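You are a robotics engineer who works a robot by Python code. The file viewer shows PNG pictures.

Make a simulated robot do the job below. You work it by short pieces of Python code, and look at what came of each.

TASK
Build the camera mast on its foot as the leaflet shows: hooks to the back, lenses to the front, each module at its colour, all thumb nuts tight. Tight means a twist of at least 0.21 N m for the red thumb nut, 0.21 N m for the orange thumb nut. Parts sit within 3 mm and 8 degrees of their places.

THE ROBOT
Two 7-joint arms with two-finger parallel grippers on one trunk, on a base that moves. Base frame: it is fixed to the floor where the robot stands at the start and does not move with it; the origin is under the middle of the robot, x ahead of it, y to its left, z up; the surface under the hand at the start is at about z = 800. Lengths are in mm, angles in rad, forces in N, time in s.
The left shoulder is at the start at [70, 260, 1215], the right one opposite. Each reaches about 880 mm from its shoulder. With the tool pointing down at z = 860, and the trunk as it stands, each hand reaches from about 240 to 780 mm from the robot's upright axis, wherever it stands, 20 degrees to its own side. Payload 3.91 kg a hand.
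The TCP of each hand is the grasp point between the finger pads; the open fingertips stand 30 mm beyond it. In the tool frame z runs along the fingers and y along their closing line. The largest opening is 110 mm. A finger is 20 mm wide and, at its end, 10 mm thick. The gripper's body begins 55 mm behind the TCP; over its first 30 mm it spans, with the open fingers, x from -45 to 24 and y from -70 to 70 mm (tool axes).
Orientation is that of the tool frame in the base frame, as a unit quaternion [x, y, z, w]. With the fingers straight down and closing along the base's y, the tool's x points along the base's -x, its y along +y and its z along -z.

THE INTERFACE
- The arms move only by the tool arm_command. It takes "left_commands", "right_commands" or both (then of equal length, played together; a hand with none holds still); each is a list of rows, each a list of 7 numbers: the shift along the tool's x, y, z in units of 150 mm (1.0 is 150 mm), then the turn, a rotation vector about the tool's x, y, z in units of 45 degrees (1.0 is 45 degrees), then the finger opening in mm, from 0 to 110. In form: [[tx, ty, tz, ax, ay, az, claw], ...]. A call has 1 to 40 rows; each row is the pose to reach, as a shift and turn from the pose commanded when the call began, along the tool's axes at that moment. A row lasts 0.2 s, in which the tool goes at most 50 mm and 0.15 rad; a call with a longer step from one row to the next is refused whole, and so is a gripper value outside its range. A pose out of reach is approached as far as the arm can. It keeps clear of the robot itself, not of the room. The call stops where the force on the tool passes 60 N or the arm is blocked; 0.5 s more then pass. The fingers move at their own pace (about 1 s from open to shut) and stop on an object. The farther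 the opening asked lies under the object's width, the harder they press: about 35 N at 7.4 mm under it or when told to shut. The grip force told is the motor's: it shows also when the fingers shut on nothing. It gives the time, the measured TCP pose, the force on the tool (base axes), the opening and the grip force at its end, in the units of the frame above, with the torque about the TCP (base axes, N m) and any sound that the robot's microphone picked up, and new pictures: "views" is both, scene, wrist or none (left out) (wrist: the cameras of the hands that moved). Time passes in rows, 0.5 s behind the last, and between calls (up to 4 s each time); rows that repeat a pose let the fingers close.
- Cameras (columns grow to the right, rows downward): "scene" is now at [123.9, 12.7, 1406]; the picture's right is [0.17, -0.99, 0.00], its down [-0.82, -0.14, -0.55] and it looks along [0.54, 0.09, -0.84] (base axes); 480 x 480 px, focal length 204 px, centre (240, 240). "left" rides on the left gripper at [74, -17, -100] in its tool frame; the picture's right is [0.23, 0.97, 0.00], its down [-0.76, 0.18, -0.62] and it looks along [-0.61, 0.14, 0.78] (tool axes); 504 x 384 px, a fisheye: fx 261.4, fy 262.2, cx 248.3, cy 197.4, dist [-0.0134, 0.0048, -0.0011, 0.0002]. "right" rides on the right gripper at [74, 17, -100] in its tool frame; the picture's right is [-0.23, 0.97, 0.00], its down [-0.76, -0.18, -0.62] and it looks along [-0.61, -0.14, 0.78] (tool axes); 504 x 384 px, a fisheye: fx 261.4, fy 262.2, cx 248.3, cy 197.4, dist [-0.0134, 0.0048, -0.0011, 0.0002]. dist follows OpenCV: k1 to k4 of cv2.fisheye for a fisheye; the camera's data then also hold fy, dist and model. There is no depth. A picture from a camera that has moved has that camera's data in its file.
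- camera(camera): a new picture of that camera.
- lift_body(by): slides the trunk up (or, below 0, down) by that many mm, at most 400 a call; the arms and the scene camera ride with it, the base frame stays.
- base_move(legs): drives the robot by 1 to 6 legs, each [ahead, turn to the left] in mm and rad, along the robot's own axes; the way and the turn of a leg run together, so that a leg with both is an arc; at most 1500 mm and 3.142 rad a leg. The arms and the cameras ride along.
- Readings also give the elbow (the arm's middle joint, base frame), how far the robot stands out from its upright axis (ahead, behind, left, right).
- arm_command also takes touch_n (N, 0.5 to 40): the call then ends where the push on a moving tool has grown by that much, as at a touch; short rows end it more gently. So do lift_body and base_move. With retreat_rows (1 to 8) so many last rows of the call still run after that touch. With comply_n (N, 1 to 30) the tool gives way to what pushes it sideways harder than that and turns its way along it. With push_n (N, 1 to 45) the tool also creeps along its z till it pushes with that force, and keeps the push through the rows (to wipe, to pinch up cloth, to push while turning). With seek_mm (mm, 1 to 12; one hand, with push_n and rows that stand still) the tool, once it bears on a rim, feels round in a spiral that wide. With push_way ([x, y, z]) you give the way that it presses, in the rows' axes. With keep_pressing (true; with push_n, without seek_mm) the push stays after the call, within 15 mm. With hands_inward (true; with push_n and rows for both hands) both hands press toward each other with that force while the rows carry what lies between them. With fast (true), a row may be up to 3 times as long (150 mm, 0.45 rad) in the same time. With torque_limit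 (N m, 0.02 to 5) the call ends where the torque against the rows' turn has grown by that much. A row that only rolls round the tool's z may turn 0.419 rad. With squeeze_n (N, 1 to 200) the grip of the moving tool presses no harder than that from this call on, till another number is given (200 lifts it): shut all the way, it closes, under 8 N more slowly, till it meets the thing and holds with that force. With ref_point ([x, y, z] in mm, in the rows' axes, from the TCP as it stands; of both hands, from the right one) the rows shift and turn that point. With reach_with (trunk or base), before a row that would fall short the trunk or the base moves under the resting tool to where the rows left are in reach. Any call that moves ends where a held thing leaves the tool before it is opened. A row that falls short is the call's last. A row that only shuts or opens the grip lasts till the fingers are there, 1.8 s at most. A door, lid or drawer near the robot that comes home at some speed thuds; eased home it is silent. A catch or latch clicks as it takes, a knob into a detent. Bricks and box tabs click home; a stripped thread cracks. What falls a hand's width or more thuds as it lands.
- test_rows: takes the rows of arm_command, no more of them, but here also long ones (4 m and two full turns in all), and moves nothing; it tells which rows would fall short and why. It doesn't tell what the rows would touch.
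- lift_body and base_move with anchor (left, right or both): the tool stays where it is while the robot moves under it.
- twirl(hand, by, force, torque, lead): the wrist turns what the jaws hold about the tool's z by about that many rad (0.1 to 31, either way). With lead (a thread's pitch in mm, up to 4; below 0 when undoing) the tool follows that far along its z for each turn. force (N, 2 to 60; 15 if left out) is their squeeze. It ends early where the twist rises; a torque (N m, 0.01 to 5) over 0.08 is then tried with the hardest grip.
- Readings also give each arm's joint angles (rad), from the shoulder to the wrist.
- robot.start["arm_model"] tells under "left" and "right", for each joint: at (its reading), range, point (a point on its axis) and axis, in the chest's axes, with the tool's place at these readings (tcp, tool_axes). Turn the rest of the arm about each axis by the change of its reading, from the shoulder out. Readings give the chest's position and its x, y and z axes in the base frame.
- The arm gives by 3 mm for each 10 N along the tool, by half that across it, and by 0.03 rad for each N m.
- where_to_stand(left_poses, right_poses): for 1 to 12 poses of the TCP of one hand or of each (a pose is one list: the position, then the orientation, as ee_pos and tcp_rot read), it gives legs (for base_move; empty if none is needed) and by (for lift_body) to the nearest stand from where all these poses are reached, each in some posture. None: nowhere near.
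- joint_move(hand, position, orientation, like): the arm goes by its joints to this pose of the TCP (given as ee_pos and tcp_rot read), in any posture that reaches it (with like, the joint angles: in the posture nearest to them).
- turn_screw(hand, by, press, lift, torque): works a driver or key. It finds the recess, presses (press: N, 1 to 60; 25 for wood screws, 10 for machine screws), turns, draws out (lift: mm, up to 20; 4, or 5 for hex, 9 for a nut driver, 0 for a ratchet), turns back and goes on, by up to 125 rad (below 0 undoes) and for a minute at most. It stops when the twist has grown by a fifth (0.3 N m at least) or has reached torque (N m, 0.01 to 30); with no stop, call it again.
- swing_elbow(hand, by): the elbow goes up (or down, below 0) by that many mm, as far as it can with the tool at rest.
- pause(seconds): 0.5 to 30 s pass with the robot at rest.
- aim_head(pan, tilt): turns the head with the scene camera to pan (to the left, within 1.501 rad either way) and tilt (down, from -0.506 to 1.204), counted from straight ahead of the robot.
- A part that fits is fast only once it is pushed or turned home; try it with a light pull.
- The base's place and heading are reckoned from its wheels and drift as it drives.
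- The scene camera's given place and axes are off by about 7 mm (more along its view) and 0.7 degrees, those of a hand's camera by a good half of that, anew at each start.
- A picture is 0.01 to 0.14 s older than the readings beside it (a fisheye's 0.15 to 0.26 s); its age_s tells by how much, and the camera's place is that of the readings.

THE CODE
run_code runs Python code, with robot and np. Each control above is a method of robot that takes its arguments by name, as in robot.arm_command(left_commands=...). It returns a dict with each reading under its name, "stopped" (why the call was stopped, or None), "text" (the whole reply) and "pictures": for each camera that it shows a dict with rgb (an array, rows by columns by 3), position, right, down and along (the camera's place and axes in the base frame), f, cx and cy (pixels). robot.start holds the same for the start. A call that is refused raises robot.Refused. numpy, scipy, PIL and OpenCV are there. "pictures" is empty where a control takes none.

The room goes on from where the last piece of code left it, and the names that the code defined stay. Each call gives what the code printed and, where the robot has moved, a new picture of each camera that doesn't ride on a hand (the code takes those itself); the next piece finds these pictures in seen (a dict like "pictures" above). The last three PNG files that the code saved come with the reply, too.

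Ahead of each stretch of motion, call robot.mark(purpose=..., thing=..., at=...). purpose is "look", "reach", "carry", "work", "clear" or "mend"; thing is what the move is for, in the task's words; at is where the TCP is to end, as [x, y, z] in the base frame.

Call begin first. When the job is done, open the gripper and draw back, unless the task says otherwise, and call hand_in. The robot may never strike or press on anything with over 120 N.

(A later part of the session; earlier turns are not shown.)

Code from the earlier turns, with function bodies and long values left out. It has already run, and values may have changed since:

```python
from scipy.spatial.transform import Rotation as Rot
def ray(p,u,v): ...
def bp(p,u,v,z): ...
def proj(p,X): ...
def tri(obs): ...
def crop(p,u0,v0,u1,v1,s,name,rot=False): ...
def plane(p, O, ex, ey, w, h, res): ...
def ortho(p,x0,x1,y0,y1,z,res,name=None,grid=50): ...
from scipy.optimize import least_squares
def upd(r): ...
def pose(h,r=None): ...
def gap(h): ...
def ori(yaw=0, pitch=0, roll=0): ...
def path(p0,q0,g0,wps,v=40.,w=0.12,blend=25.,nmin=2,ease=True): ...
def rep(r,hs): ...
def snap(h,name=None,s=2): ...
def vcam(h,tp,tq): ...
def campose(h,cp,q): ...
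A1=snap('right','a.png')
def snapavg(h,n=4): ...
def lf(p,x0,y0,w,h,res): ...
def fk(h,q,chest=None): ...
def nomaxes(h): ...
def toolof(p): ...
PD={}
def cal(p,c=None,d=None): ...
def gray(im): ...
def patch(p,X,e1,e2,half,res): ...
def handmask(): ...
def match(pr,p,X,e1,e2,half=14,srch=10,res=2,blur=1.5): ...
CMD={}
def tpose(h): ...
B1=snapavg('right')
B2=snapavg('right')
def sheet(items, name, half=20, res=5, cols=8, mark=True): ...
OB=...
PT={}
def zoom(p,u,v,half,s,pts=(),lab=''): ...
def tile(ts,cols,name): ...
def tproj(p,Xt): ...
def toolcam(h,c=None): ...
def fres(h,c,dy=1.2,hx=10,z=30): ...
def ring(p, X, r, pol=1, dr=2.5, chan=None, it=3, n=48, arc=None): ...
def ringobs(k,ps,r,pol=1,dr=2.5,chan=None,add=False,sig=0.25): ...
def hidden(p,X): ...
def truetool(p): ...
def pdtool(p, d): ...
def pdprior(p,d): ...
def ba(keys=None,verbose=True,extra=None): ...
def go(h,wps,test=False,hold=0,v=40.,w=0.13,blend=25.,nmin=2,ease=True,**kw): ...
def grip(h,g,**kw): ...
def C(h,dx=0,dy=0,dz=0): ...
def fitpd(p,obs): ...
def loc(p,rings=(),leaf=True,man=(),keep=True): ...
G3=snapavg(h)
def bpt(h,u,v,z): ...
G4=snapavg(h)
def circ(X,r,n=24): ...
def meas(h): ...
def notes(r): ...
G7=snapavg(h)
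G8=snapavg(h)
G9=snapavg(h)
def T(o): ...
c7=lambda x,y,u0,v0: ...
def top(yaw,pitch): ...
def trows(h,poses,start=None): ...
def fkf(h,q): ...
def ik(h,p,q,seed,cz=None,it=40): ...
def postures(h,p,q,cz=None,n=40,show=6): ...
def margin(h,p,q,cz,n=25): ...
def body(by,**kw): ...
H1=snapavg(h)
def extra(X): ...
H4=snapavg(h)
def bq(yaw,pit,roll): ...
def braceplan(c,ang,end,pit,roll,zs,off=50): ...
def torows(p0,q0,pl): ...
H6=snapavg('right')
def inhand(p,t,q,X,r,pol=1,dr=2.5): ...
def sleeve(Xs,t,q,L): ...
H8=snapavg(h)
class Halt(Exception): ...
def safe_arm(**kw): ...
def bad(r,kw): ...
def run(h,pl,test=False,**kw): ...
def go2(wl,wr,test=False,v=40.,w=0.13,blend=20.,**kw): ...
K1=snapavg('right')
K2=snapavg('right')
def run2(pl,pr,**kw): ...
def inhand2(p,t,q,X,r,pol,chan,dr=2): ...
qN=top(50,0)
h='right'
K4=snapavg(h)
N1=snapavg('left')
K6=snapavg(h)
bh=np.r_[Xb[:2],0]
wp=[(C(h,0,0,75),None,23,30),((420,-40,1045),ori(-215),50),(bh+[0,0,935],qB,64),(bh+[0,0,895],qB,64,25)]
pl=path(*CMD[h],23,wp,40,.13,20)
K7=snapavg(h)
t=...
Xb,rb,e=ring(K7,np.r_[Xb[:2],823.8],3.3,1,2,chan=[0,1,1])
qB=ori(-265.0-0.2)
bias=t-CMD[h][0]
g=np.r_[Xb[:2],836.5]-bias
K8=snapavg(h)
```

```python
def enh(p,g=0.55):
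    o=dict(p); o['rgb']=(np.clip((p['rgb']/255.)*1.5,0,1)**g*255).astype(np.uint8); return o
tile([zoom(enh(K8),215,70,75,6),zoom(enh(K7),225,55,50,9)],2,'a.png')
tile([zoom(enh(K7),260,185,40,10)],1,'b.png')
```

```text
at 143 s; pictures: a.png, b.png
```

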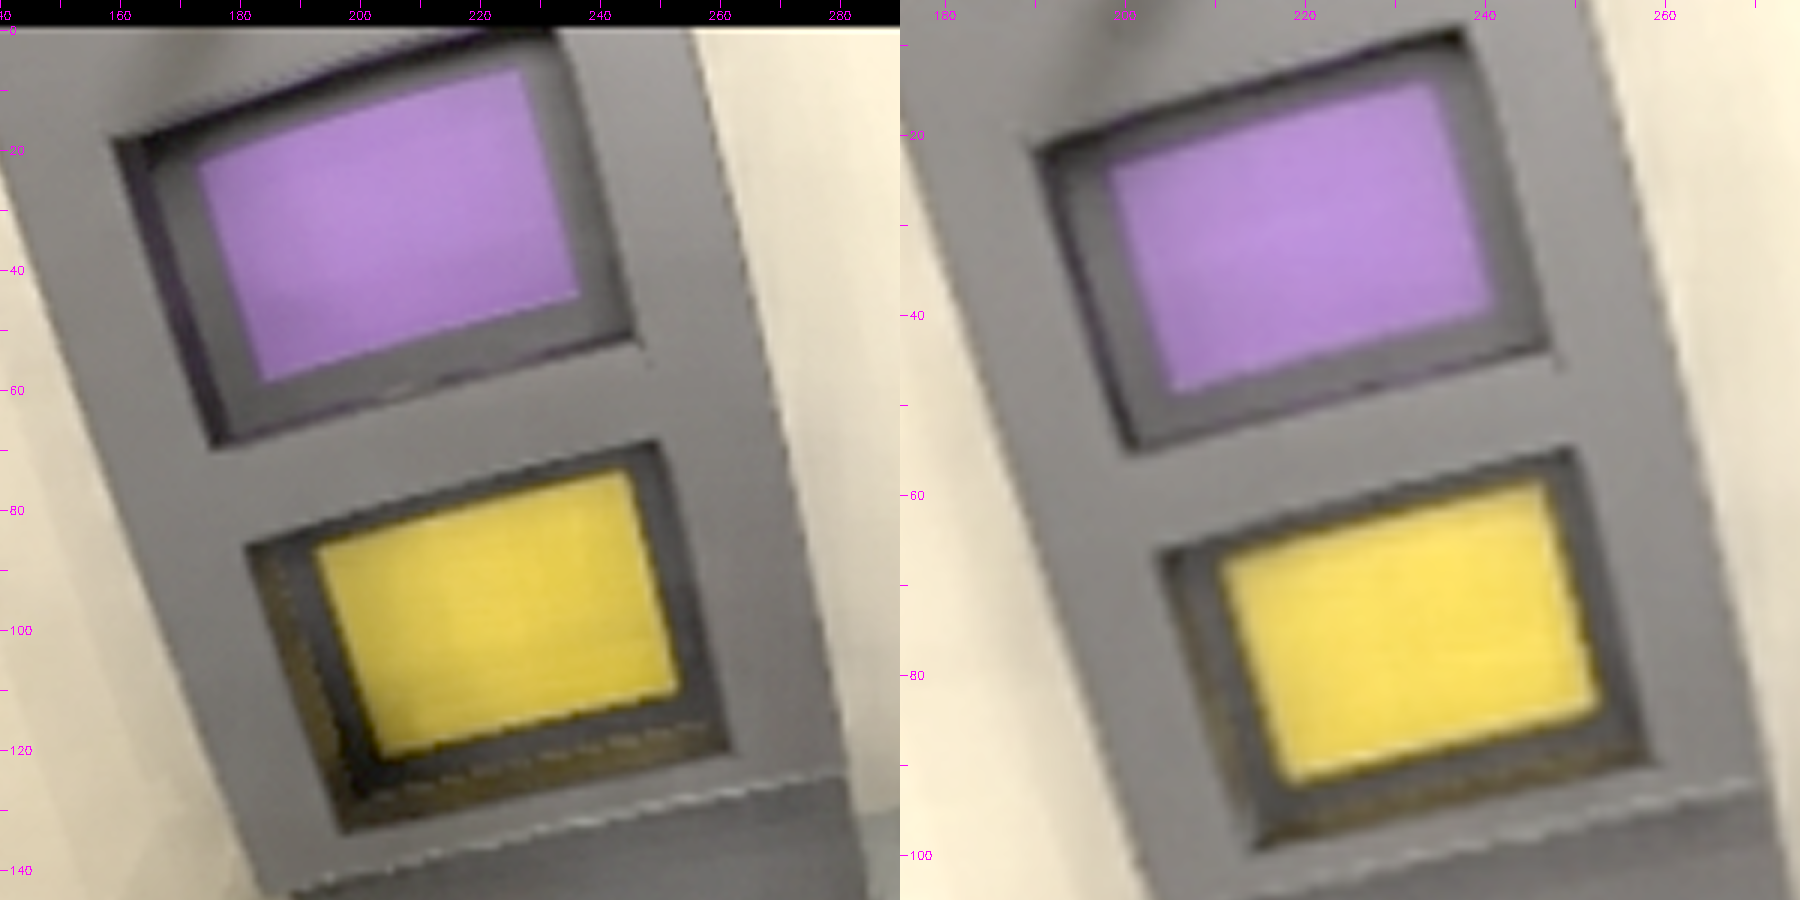

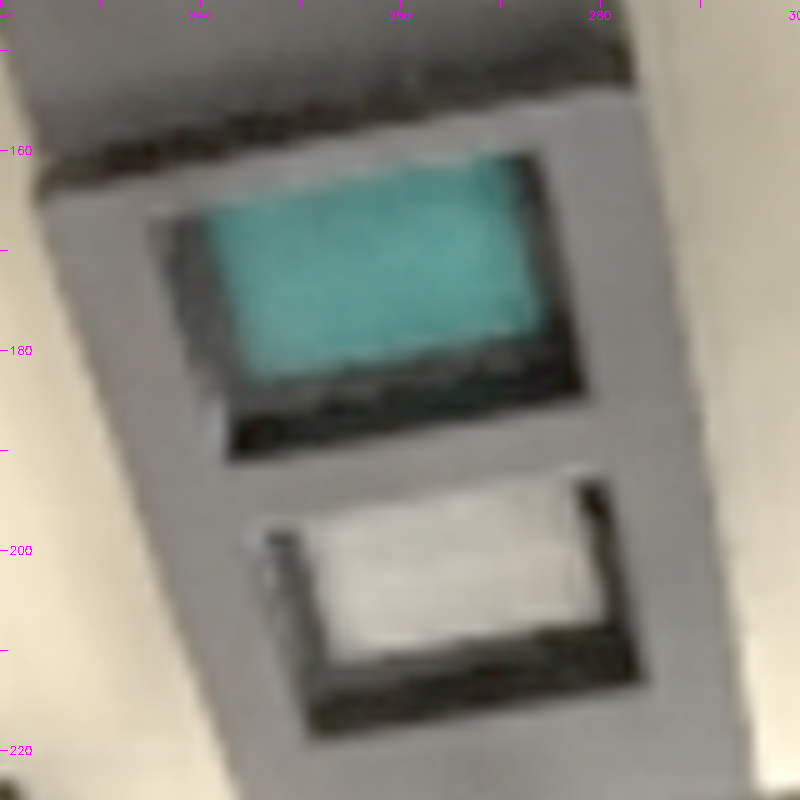

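```python
# (pocket index 1 inner /2 outer, side sign, corner s sign, corner w sign, u, v)
O8=[(2,1,1,-1,158.3,17.8),(2,1,-1,-1,175,70.3),(2,1,-1,1,246.7,52.0),(1,1,1,-1,180.5,85.7),(1,1,1,1,250,68),(1,1,-1,-1,196.7,134.3),(1,1,-1,1,262.5,120.8)]
O7=[(2,1,1,-1,189.6,21.4),(2,1,1,1,237.9,7.8),(2,1,-1,-1,200.3,55.8),(2,1,-1,1,247.6,44.0),(1,1,1,-1,203.1,65.8),(1,1,1,1,250.3,54.4),(1,1,-1,-1,213.9,99.9),(1,1,-1,1,259.4,90.1),
    (1,-1,1,-1,235,166.5),(1,-1,1,1,274,160),(1,-1,-1,-1,242.5,191.3),(1,-1,-1,1,278.9,185),(2,-1,1,-1,245.6,198),(2,-1,1,1,280.6,192.4),(2,-1,-1,-1,250.8,219.2),(2,-1,-1,1,284.9,213.5)]
h7=proj(cal(K7),Xb); X8,_,_=ring(K8,Xb,3.4,1,2,chan=[0,1,1]); h8=proj(cal(K8),X8)
tcR=toolcam('right'); t7,q7=truetool(K7)
def barpts(O,m): return np.array([[o[1]*m[o[0]-1]+o[2]*m[2]/2,o[3]*m[3]/2,-m[4]] for o in O]+[[0,0,0]])
def resb(x):
    m=x[:5]; out=[]
    for O,hh,y in((O7,h7,x[5:11]),(O8,h8,x[11:17])):
        X=Rot.from_rotvec(y[3:]).apply(barpts(O,m))+y[:3]
        out.append(((proj(tcR,X)-np.vstack([np.array(O)[:,4:],hh]))/0.35).ravel()); out.append(y[3:5]/0.003)
    out.append([(x[7]-(t7[2]-823.8))/0.7,(x[7]-x[13]-59.6)/0.7])
    return np.concatenate(out)
f=least_squares(resb,[40,72,25,31,7,0,0,72,0,0,0,0,0,12,0,0,0]); print(np.round(f.x,3).tolist(),np.round(np.sqrt(np.diag(np.linalg.inv(f.jac.T@f.jac))),3).tolist(),np.abs(f.fun).max())
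BAR=dict(c=f.x[11:14],R=Rot.from_rotvec(f.x[14:17]),m=f.x[:5])
qP=ori(-84.5)*Rot.from_rotvec([0,0,-f.x[16]])
hv=PT['rodtop']+[0,0,23.8+7]-qP.apply(BAR['c']); print(hv)
wp=[(C(h,0,0,45),qB,0,22),((395,-135,960),ori(-225)),((410,-125,1050),ori(-170)),((425,-70,1068),ori(-120)),(hv+[0,-15,6],qP,0,30),(hv,qP,0,12)]
go(h,wp,test=True,blend=15)
pl=path(*CMD[h],0,wp,40,.13,15)
for p_,q_,g_ in pl[::2]:
    E=p_+q_.apply([[s*115,w_*24,36] for s in(-1,1) for w_ in(-1,1)]); print(np.round(p_),int(E[:,2].min()),np.round(E[[0,2],:2]).tolist())
```

```text
[39.982, 71.78, 24.588, 30.712, 7.306, -0.649, 0.458, 71.768, -0.002, 0.001, -0.004, 1.77, 0.245, 11.305, -0.001, 0.001, 0.008] [0.188, 0.336, 0.158, 0.182, 0.384, 0.333, 0.109, 0.669, 0.003, 0.003, 0.001, 0.347, 0.161, 0.571, 0.003, 0.003, 0.002] 2.8718788227037555
[ 457.3   59.  1051.9]
30 every row is in reach
[ 377. -135.  843.] 807 [[391.0, -19.0], [411.0, -248.0]]
[ 377. -135.  879.] 843 [[392.0, -19.0], [411.0, -248.0]]
[ 384. -135.  909.] 873 [[368.0, -19.0], [444.0, -236.0]]
[ 390. -135.  938.] 902 [[346.0, -26.0], [474.0, -217.0]]
[ 396. -134.  966.] 930 [[325.0, -40.0], [498.0, -192.0]]
[ 400. -132.  990.] 954 [[308.0, -59.0], [514.0, -162.0]]
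[ 404. -129. 1014.] 978 [[296.0, -82.0], [522.0, -129.0]]
[ 408. -126. 1038.] 1002 [[292.0, -108.0], [522.0, -97.0]]
[ 412. -117. 1053.] 1016 [[295.0, -128.0], [515.0, -59.0]]
[ 417. -101. 1058.] 1021 [[307.0, -142.0], [501.0, -19.0]]
[ 421.  -84. 1063.] 1027 [[325.0, -152.0], [482.0, 16.0]]
[ 427.  -65. 1067.] 1031 [[351.0, -154.0], [460.0, 48.0]]
[ 440.  -18. 1063.] 1027 [[389.0, -124.0], [444.0, 99.0]]
[ 453.   28. 1059.] 1023 [[431.0, -87.0], [427.0, 143.0]]
[ 457.   55. 1053.] 1017 [[445.0, -62.0], [421.0, 167.0]]
at 143 s; pictures: scene
```

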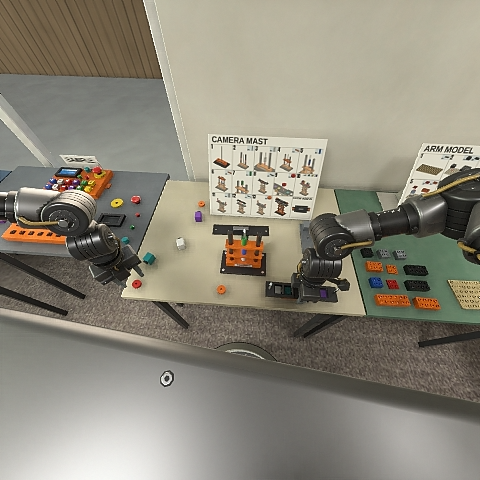

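```python
robot.mark(purpose='carry',thing='bar',at=(hv-[0,0,48]).tolist())
go(h,wp,blend=15)
K9=snapavg(h); crop(K9,0,0,504,260,3,'a.png')
t,q=loc(K9,['or1','or2','covL','covR','red'],leaf=True)
Xc=t+q.apply(BAR['c']); print(ring(K9,Xc,3.4,1,2,chan=[0,1,1]),Xc)
Rb=q*BAR['R']
for s,n in((42,'tL'),(0,'rodtop'),(-42,'tR')): print(n,Xc+Rb.apply([s,0,23.8])-PT[n])
print(np.round(Rb.apply([0,0,1]),4).tolist())
tile([zoom(enh(K9),215,70,75,6,proj(tcR,BAR['R'].apply(barpts(O8,BAR['m']))+BAR['c']))],1,'b.png')
```

```text
right t 149.3 rows 30 tcp [457.3, 59.4, 1052.8] -cmd [-0.0, 0.4, 0.9] [-0.0021, 0.0002, 0.0062] F [-0.6, 0.3, -1.3] T [0.01, 0.0, -0.03] gap 47.5 gf 35.2 J [1.958, -0.176, -1.934, 1.609, -1.124, 0.365, -1.454]
  | stops so far: 1, the hardest at 87 N
loc 57 18 med 0.12 {'or1': 0.5, 'covL': 1.1} true [ 457.2   59.5 1051.2] true-read [-0.2 -0.1 -1. ] true-cmd [-0.1  0.4 -0.6] [-0.0033, 0.0008, -0.0095]
(array([ 456.9,   61.6, 1039.9]), np.float64(3.4565950784859907), 0.08746667522271512) [ 457.2   61.2 1039.9]
tL [ 0.2  0.1 28. ]
rodtop [-0.1  0.4  6.4]
tR [-0.1  0.5 28.2]
[-0.0003, -0.0023, -1.0]
at 149 s; pictures: scene, a.png, b.png
```

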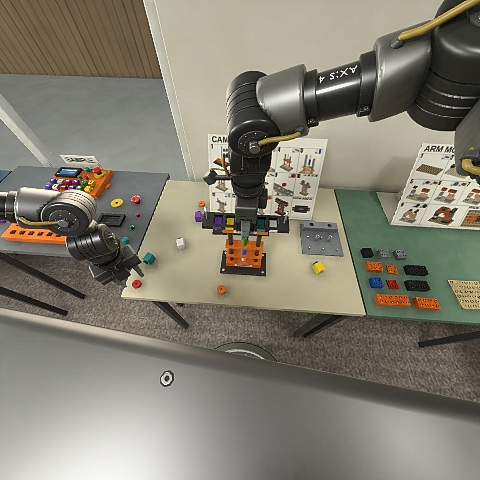

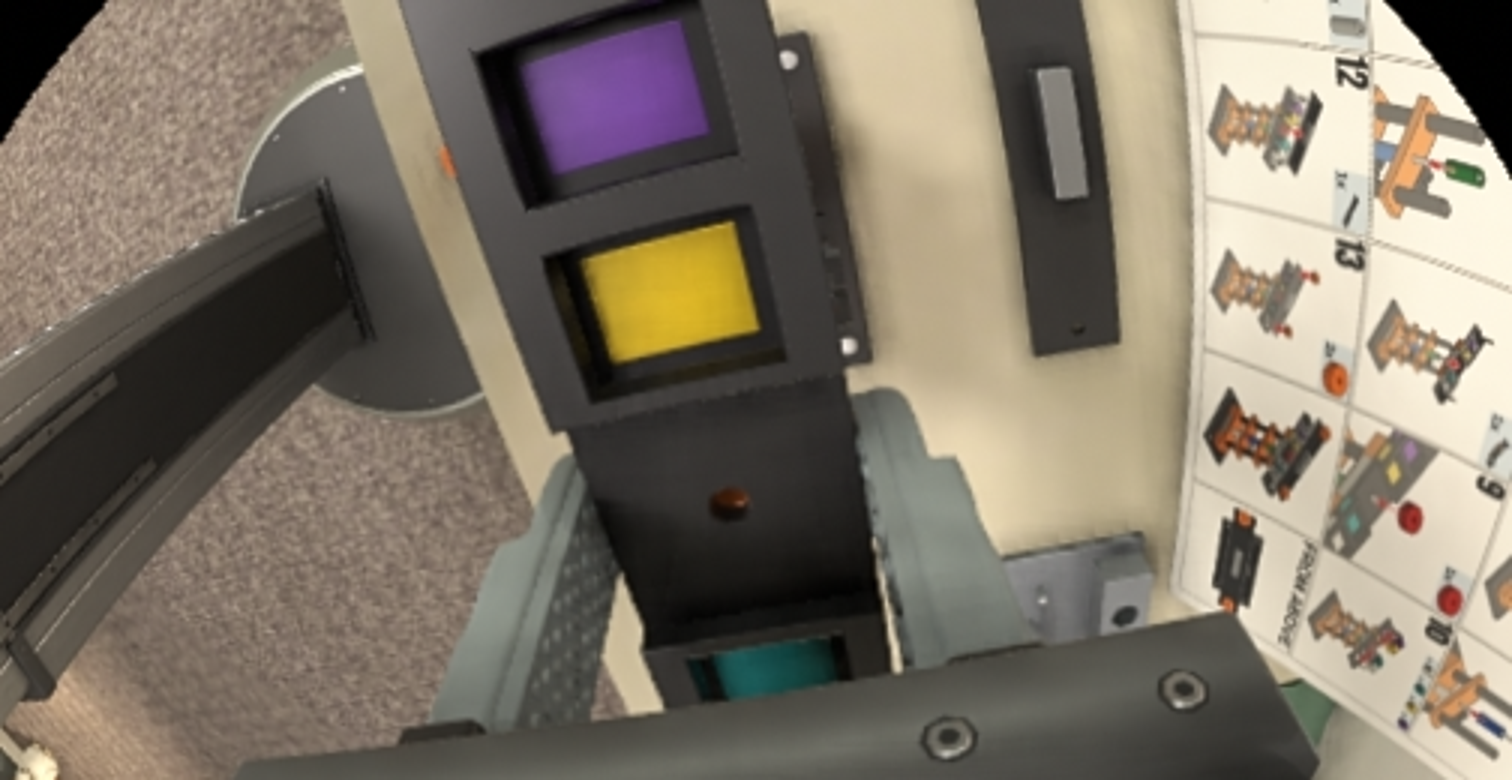

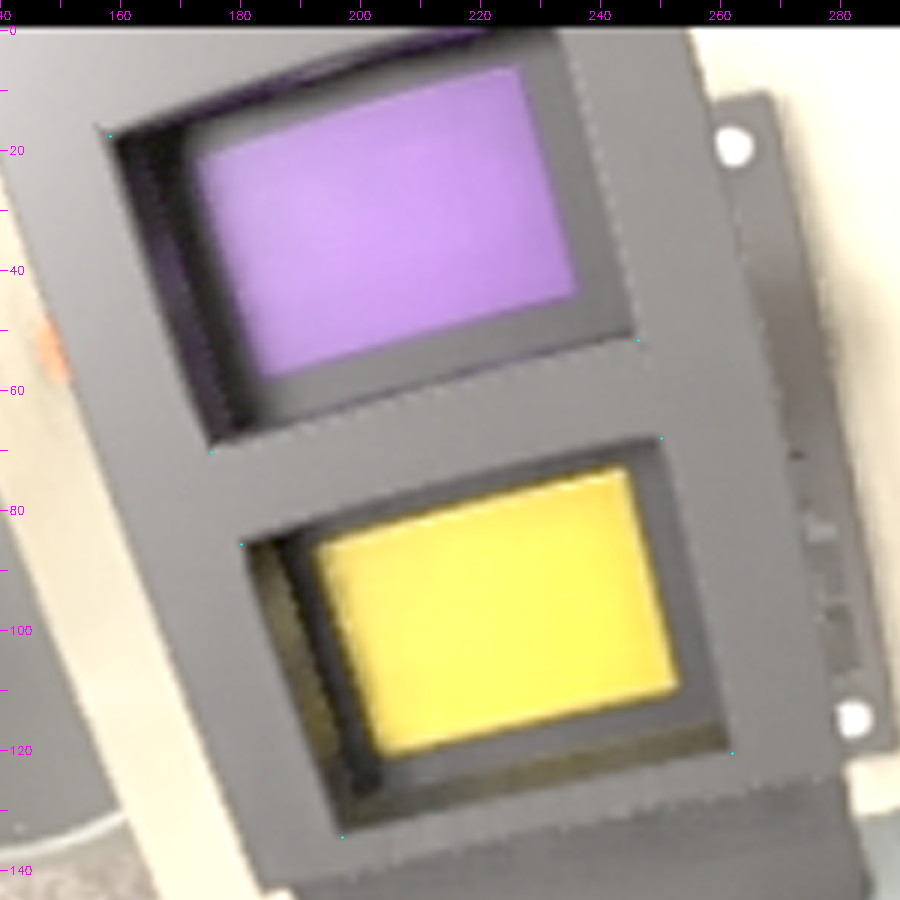

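```python
for k in('or1','covL'): OB[k]=[o for o in OB[k] if o[0]['id']!=K9['id']]
t,q=loc(K9,['scrBR','scrBL','tb1'],leaf=True)
Xc=ring(K9,t+q.apply(BAR['c']),3.4,1,2,chan=[0,1,1])[0]; Rb=q*BAR['R']
e=Xc+Rb.apply([0,0,23.8])-PT['rodtop']; print(e)
if np.hypot(*e[:2])>1.6: raise Halt('off')
z0=CMD[h][0][2]; s=-0.8*e
r=go(h,[(C(h,s[0],s[1],-4),None,0,3),(C(h,s[0],s[1],-52),None,0,4)],blend=1,ease=False,touch_n=7)
print('sank',z0-CMD[h][0][2])
K10=snapavg(h); crop(K10,0,0,504,260,3,'a.png')
```

```text
loc 57 19 med 0.1 {'scrBR': 0.0, 'scrBL': 0.1, 'tb1': 0.2} true [ 456.7   58.7 1052.1] true-read [-0.6 -0.9 -0.2] true-cmd [-0.6 -0.4  0.3] [-0.003, 0.0024, -0.0059]
[-1.  -0.1  7.2]
right t 150.7 rows 14 tcp [457.4, 58.9, 1046.4] -cmd [-0.6, -0.2, 0.4] [-0.0017, 0.0004, 0.0061] F [0.3, -0.2, -0.1] T [0.03, 0.0, -0.03] gap 47.5 gf 35.0 J [1.944, -0.178, -1.943, 1.606, -1.119, 0.353, -1.457]
  | stops so far: 1, the hardest at 87 N
  | stopped in row 5 (right hand): the force on the tool changed by as much as was asked; the commanded pose now lies on the row's line, as far along as the tool got
sank 5.858225620154371
at 151 s; pictures: scene, a.png
```

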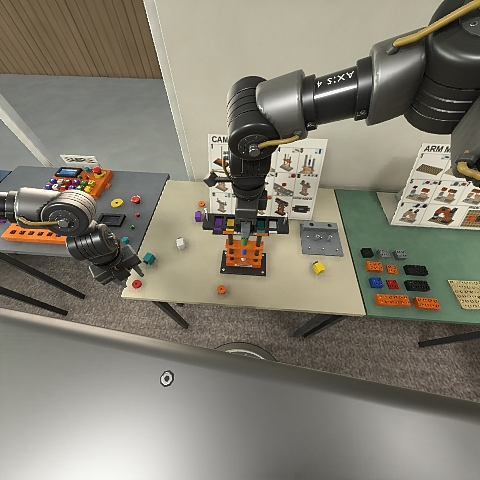

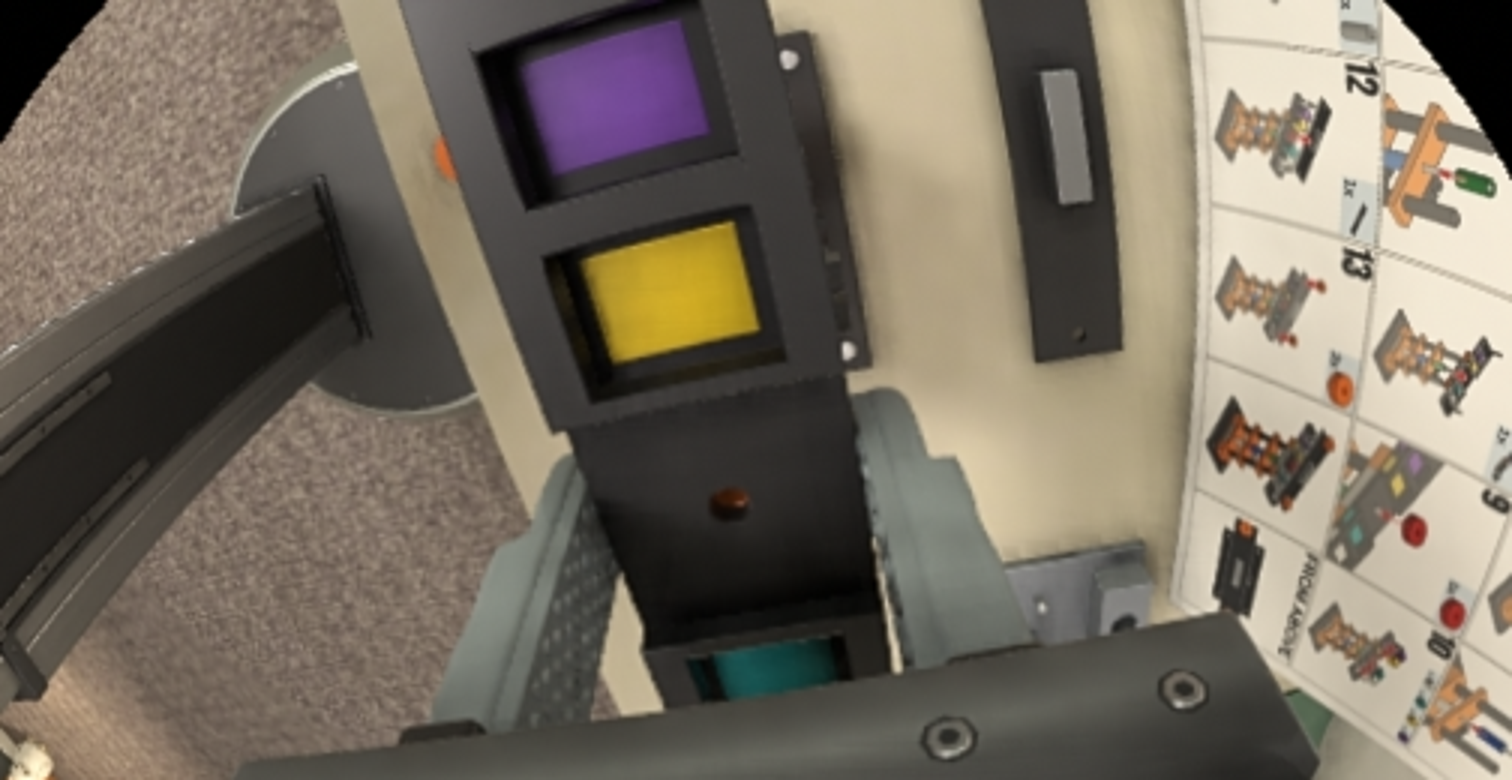

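```python
t,q=loc(K10,['scrBL','covR'],leaf=True)
Xc=ring(K10,t+q.apply(BAR['c']),3.4,1,2,chan=[0,1,1])[0]; Rb=q*BAR['R']
e=Xc+Rb.apply([0,0,23.8])-PT['rodtop']; print(e)
S4=snapavg('scene',6); crop(S4,195,195,300,285,10,'a.png')
```

```text
loc 58 16 med 0.11 {'scrBL': 0.1} true [ 457.2   58.3 1045.4] true-read [-0.1 -0.9 -0.3] true-cmd [-0.8 -0.8 -0.6] [-0.0027, 0.0016, 0.0029]
[-0.5 -0.4  0.5]
at 151 s; pictures: a.png
```

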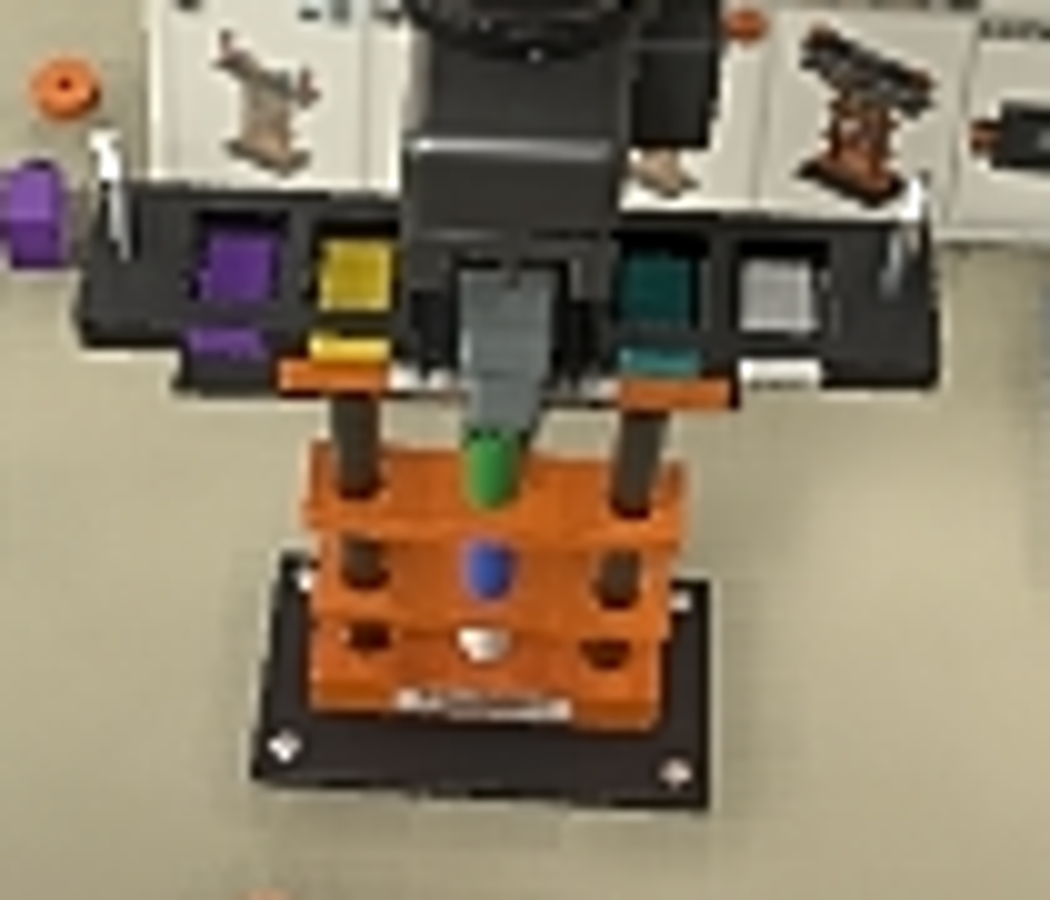

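```python
z0=CMD[h][0][2]; p_,q_=CMD[h]
r=run(h,[(p_,q_,0)]*2,push_n=8,seek_mm=3)
print('sank',z0-CMD[h][0][2])
K11=snapavg(h); crop(K11,0,0,504,260,3,'a.png')
t,q=loc(K11,['scrBL','covR','scrBR'],leaf=True,keep=False)
Xc=t+q.apply(BAR['c']); Rb=q*BAR['R']; print(Xc,Xc+Rb.apply([0,0,23.8])-PT['rodtop'])
```

```text
right t 157.9 rows 2 tcp [457.5, 61.2, 1008.2] -cmd [-0.6, -0.2, 0.4] [0.0018, -0.0021, 0.0061] F [0.0, -0.7, 0.7] T [0.01, -0.01, 0.0] gap 47.5 gf 34.9 J [1.871, -0.197, -1.983, 1.59, -1.093, 0.283, -1.457]
  | the right tool went since the first touch: [-0.2, 2.5, -38.0]
  | stops so far: 1, the hardest at 87 N
  | stopped in row 2 (right hand): it sank and bears again, or is held from two sides; the commanded pose is now the measured one
sank 38.15544650151185
loc 60 9 med 0.12 {'scrBL': 0.3, 'scrBR': 3.0} true [ 456.8   60.7 1007.6] true-read [-0.4 -1.  -0.3] true-cmd [-1.3 -0.7 -0.2] [0.001, -0.0012, 0.0018]
[456.9  62.5 996.3] [ -0.4   1.7 -37.2]
at 158 s; pictures: scene, a.png
```

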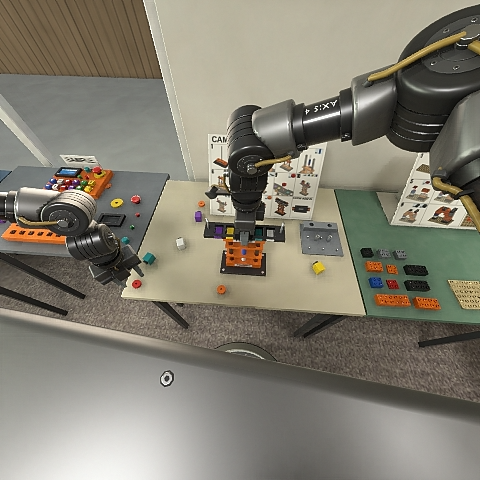

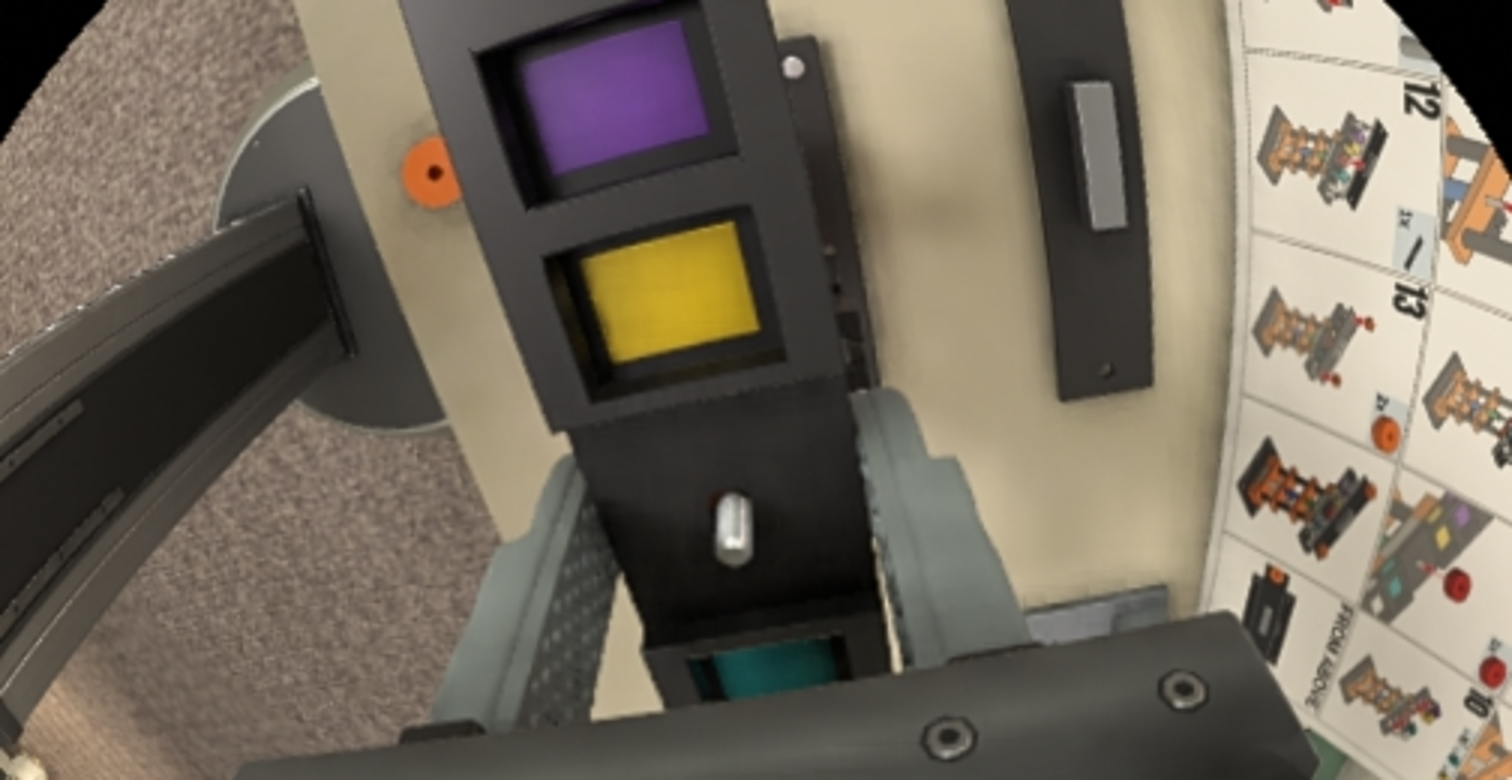

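```python
t,q=loc(K11,['scrBL','covR','or1'],leaf=True,keep=False)
tile([zoom(K11,244,175,20,14,proj(cal(K11),circ(PT['rodtop'],2,12)))],1,'a.png')
Xc=t+q.apply(BAR['c']); print(Xc,[bp(cal(K11),244.5,183.5,z) for z in(1008,1009.7,1011)])
```

```text
loc 60 8 med 0.13 {'scrBL': 0.1, 'or1': 0.1} true [ 456.9   60.5 1007.6] true-read [-0.3 -1.2 -0.4] true-cmd [-1.3 -0.8 -0.3] [0.0009, -0.0012, 0.0022]
[457.   62.3 996.3] [array([ 457.7,   61. , 1008. ]), array([ 457.9,   62.2, 1009.7]), array([ 458. ,   63.1, 1011. ])]
at 158 s; pictures: a.png
```

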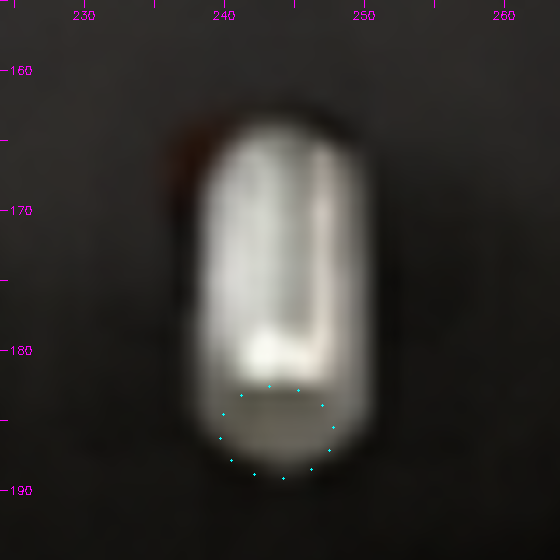

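```python
PT['bar']=np.array([457.4,61.0,995.7])
PD[N1['id']]=np.zeros(6); tN,qNt=toolof(N1); mN=meas('left')[0]
Xn,rn,e=ring(N1,PT['red'],2.9,1,2); Xo,ro,eo=ring(N1,PT['red'],15,0,2,chan=[-1,1,0],arc=(140,320)); print(Xn,rn,e,Xo,ro,eo,tN,mN)
t,q=truetool(N1); dn=np.r_[Xn[:2]-t[:2],807.8+30-mN[2]]; print(dn)
yc=np.mean([PT[k] for k in('yfl','yfr','ybr','ybl')],0); yd=(PT['yfl']+PT['yfr']-PT['ybl']-PT['ybr']); yang=np.degrees(np.arctan2(yd[1],yd[0])); print(yc,yang)
qY=ori(yang-90); yd=np.array([np.cos(np.radians(yang)),np.sin(np.radians(yang)),0])
gy=np.r_[yc[:2],0]+yd*3.5
wr=[(C('right',0,0,80),None,60,30),(np.array([475,-110,1075.]),ori(-70),56),(gy+[0,0,930],qY,54),(gy+[0,0,885],qY,54,25)]
wl=[(C('left',dn[0],dn[1],dn[2]+14),qN,42),(C('left',*dn),qN,40,10)]
robot.mark(purpose='clear',thing='bar',at=wr[0][0].tolist())
grip('right',60)
robot.mark(purpose='reach',thing='red thumb nut',at=wl[-1][0].tolist())
go2(wl,wr)
N2=snapavg('left'); Y1=snapavg('right'); crop(N2,0,0,504,260,3,'a.png'); crop(Y1,0,0,504,260,3,'b.png')
t,q=truetool(N2); print(inhand(N2,t,q,np.r_[Xn[:2],814.6],2.9,1,2))
S5=snapavg('scene',6); crop(S5,195,195,300,285,10,'c.png')
```

```text
[314.3 397.4 814.9] 2.938172498923233 0.08299670446694218 [314.3 397.5 814.9] 13.93548265069037 0.08495307698249999 [315.  395.4 878. ] [316.2 395.9 877.1]
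[ -0.7   2.  -39.3]
[ 477.  -199.5  831.9] 32.357623836754826
right t 158.7 rows 1 tcp [457.8, 61.5, 1008.2] -cmd [-0.4, 0.1, 0.4] [0.0019, -0.0023, 0.0056] F [0.2, 0.0, 0.6] T [0.0, -0.01, -0.03] gap 59.7 gf 0.2 J [1.871, -0.197, -1.983, 1.588, -1.093, 0.283, -1.457]
  | stops so far: 1, the hardest at 87 N
left t 162.3 rows 16 tcp [315.4, 397.9, 836.9] -cmd [1.1, -4.2, -0.8] [0.0007, 0.0075, 0.0009] F [0.1, 0.1, 0.1] gap 41.2 J [1.415, 1.129, -2.131, 2.187, -1.007, -0.435, 0.251]
right t 162.3 rows 16 tcp [479.4, -197.7, 885.4] -cmd [-0.6, -0.0, 0.4] [0.0032, 0.0001, 0.0068] F [0.2, -0.4, 0.2] gap 54.0 J [1.667, 0.398, -2.201, 1.841, -0.972, -0.063, -2.318]
  | stops so far: 1, the hardest at 87 N
(array([-0.4, -0.8, 23.7]), np.float64(3.07), 0.03)
at 162 s; pictures: scene, a.png, b.png, c.png
```

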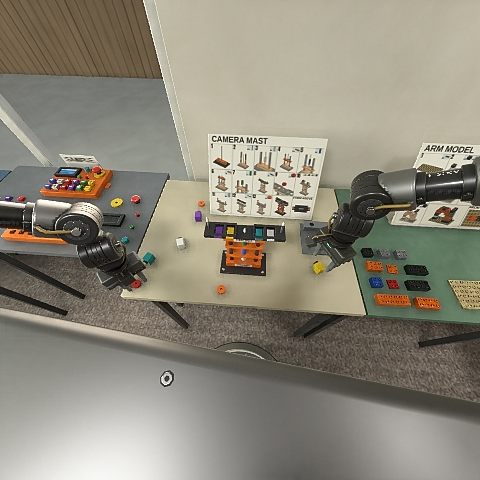

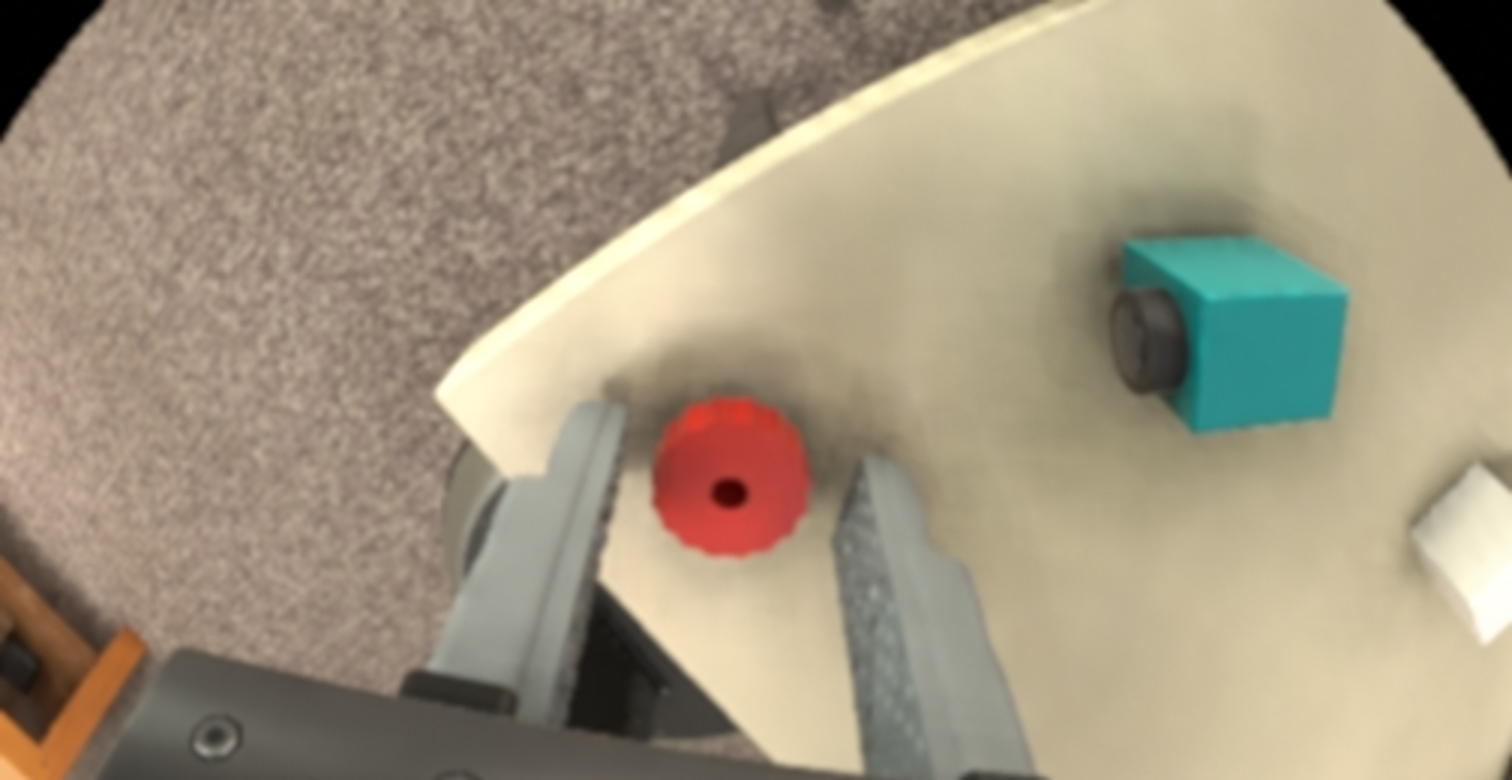

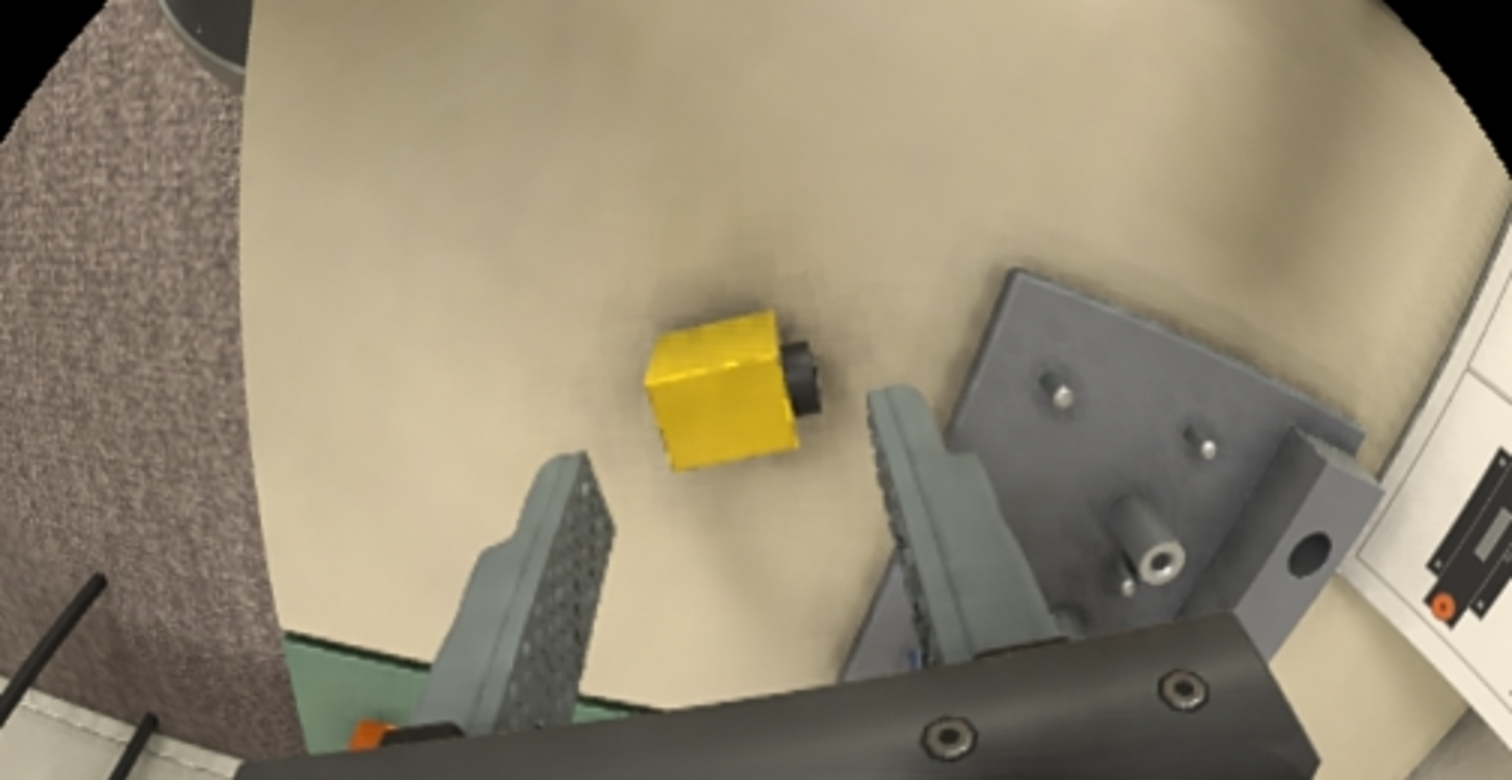

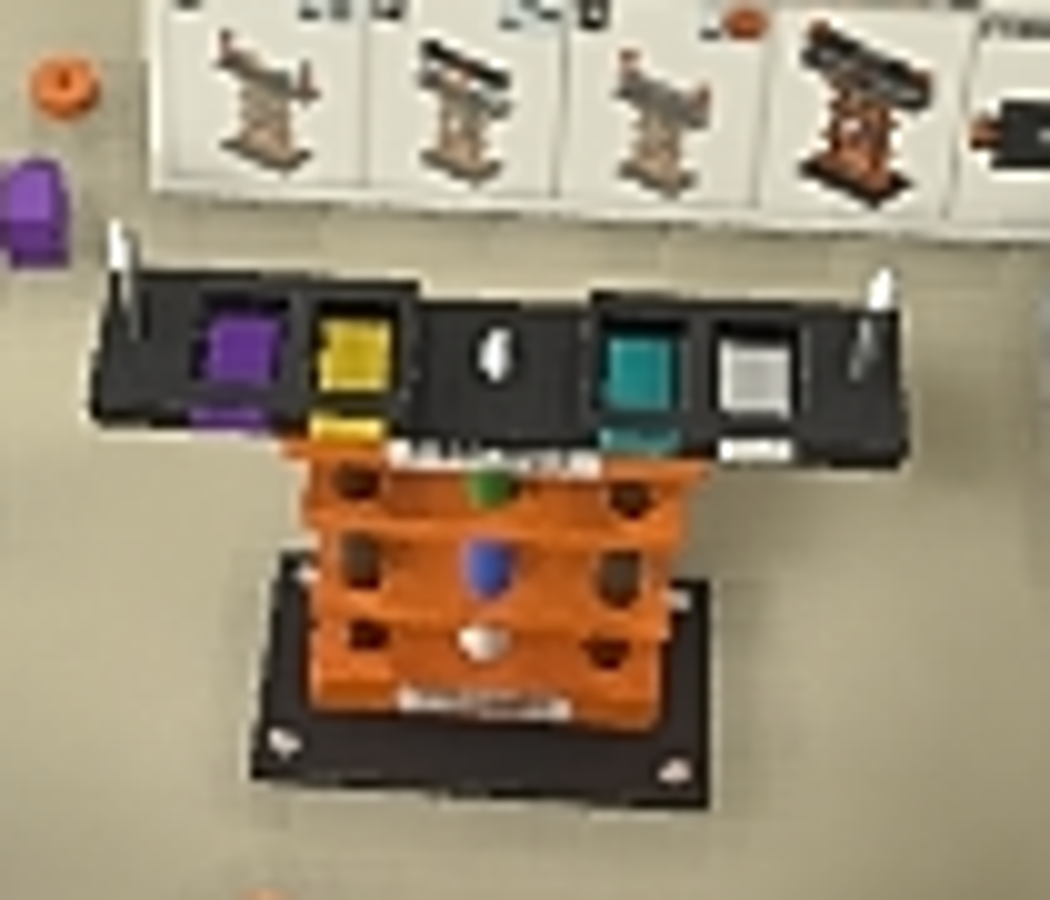

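```python
tile([zoom(Y1,243,130,35,10,[proj(cal(Y1),PT[k]) for k in('yfl','yfr','ybr','ybl')])],1,'a.png')
t,q=loc(Y1,['tb1'],leaf=False,man=[('ybl',214.3,127.3),('yfl',260.3,119),('yfr',265.7,149),('ybr',224,156.5),('sp1',386.5,186.7)],keep=False)
ortho(cal(Y1),450,510,-230,-170,822,10,'b.png',10)
```

```text
loc 62 6 med 0.25 {'ybl': 0.3, 'yfl': 1.7, 'yfr': 0.2, 'ybr': 0.4, 'sp1': 0.2, 'tb1': 0.1} true [ 479.3 -198.1  885.3] true-read [ 1.  -0.3  0.2] true-cmd [-0.6 -0.5  0.3] [0.0036, 0.0011, 0.0016]
at 162 s; pictures: a.png, b.png
```

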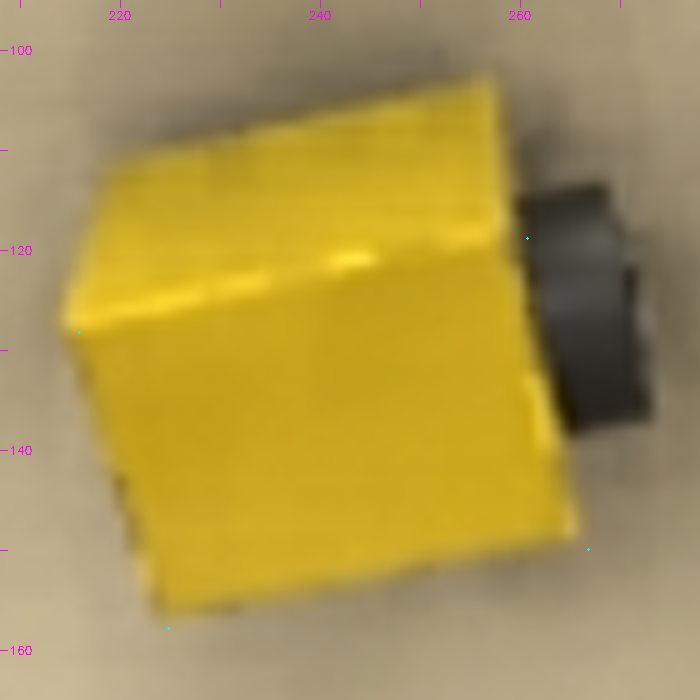

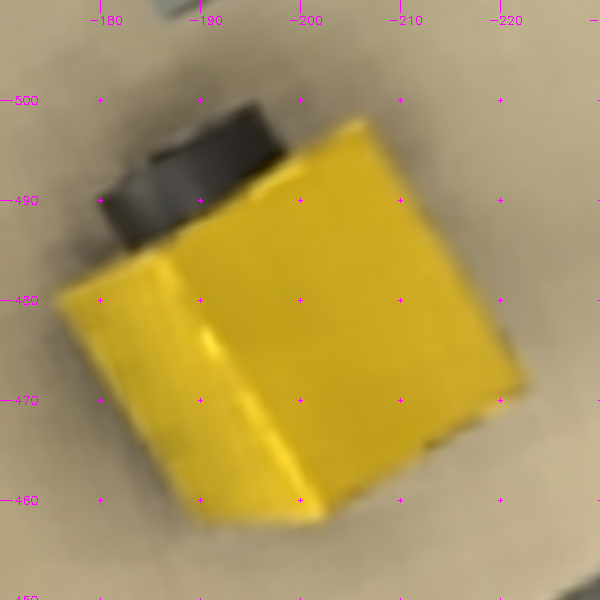

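```python
bias=t-CMD['right'][0]; g=gy+[0,0,843]-bias
pr=path(*CMD['right'],54,[(g+[0,0,14],qY,50),(g,qY,48,10)],20,.13,5); pr+=[(g,qY,0)]
pl=[(C('left'),qN,gp_) for gp_ in np.linspace(40,34,len(pr)-1)]+[(C('left'),qN,0)]
robot.mark(purpose='reach',thing='red thumb nut',at=C('left').tolist())
run2(pl,pr)
N3=snapavg('left'); Y2=snapavg('right')
t,q=truetool(N3); mN=meas('left')[0]; print(t,mN,inhand(N3,t,q,np.r_[Xn[:2],814.6],2.9,1,2))
tile([zoom(N3,243,160,45,8),zoom(Y2,243,160,45,8)],2,'a.png')
```

```text
left t 164.0 tcp [315.2, 398.1, 836.8] -cmd [0.9, -4.1, -0.9] F [-0.3, -1.2, -0.2] gap 26.8 34.8
right t 164.0 tcp [481.0, -197.0, 842.2] -cmd [0.4, 0.1, -0.5] F [-1.0, -0.4, 2.1] gap 36.1 35.0
  | stops so far: 1, the hardest at 87 N
[314.  398.5 838.1] [315.2 398.1 836.8] (array([-0.5,  0.2, 23.5]), np.float64(3.03), 0.03)
at 164 s; pictures: scene, a.png
```

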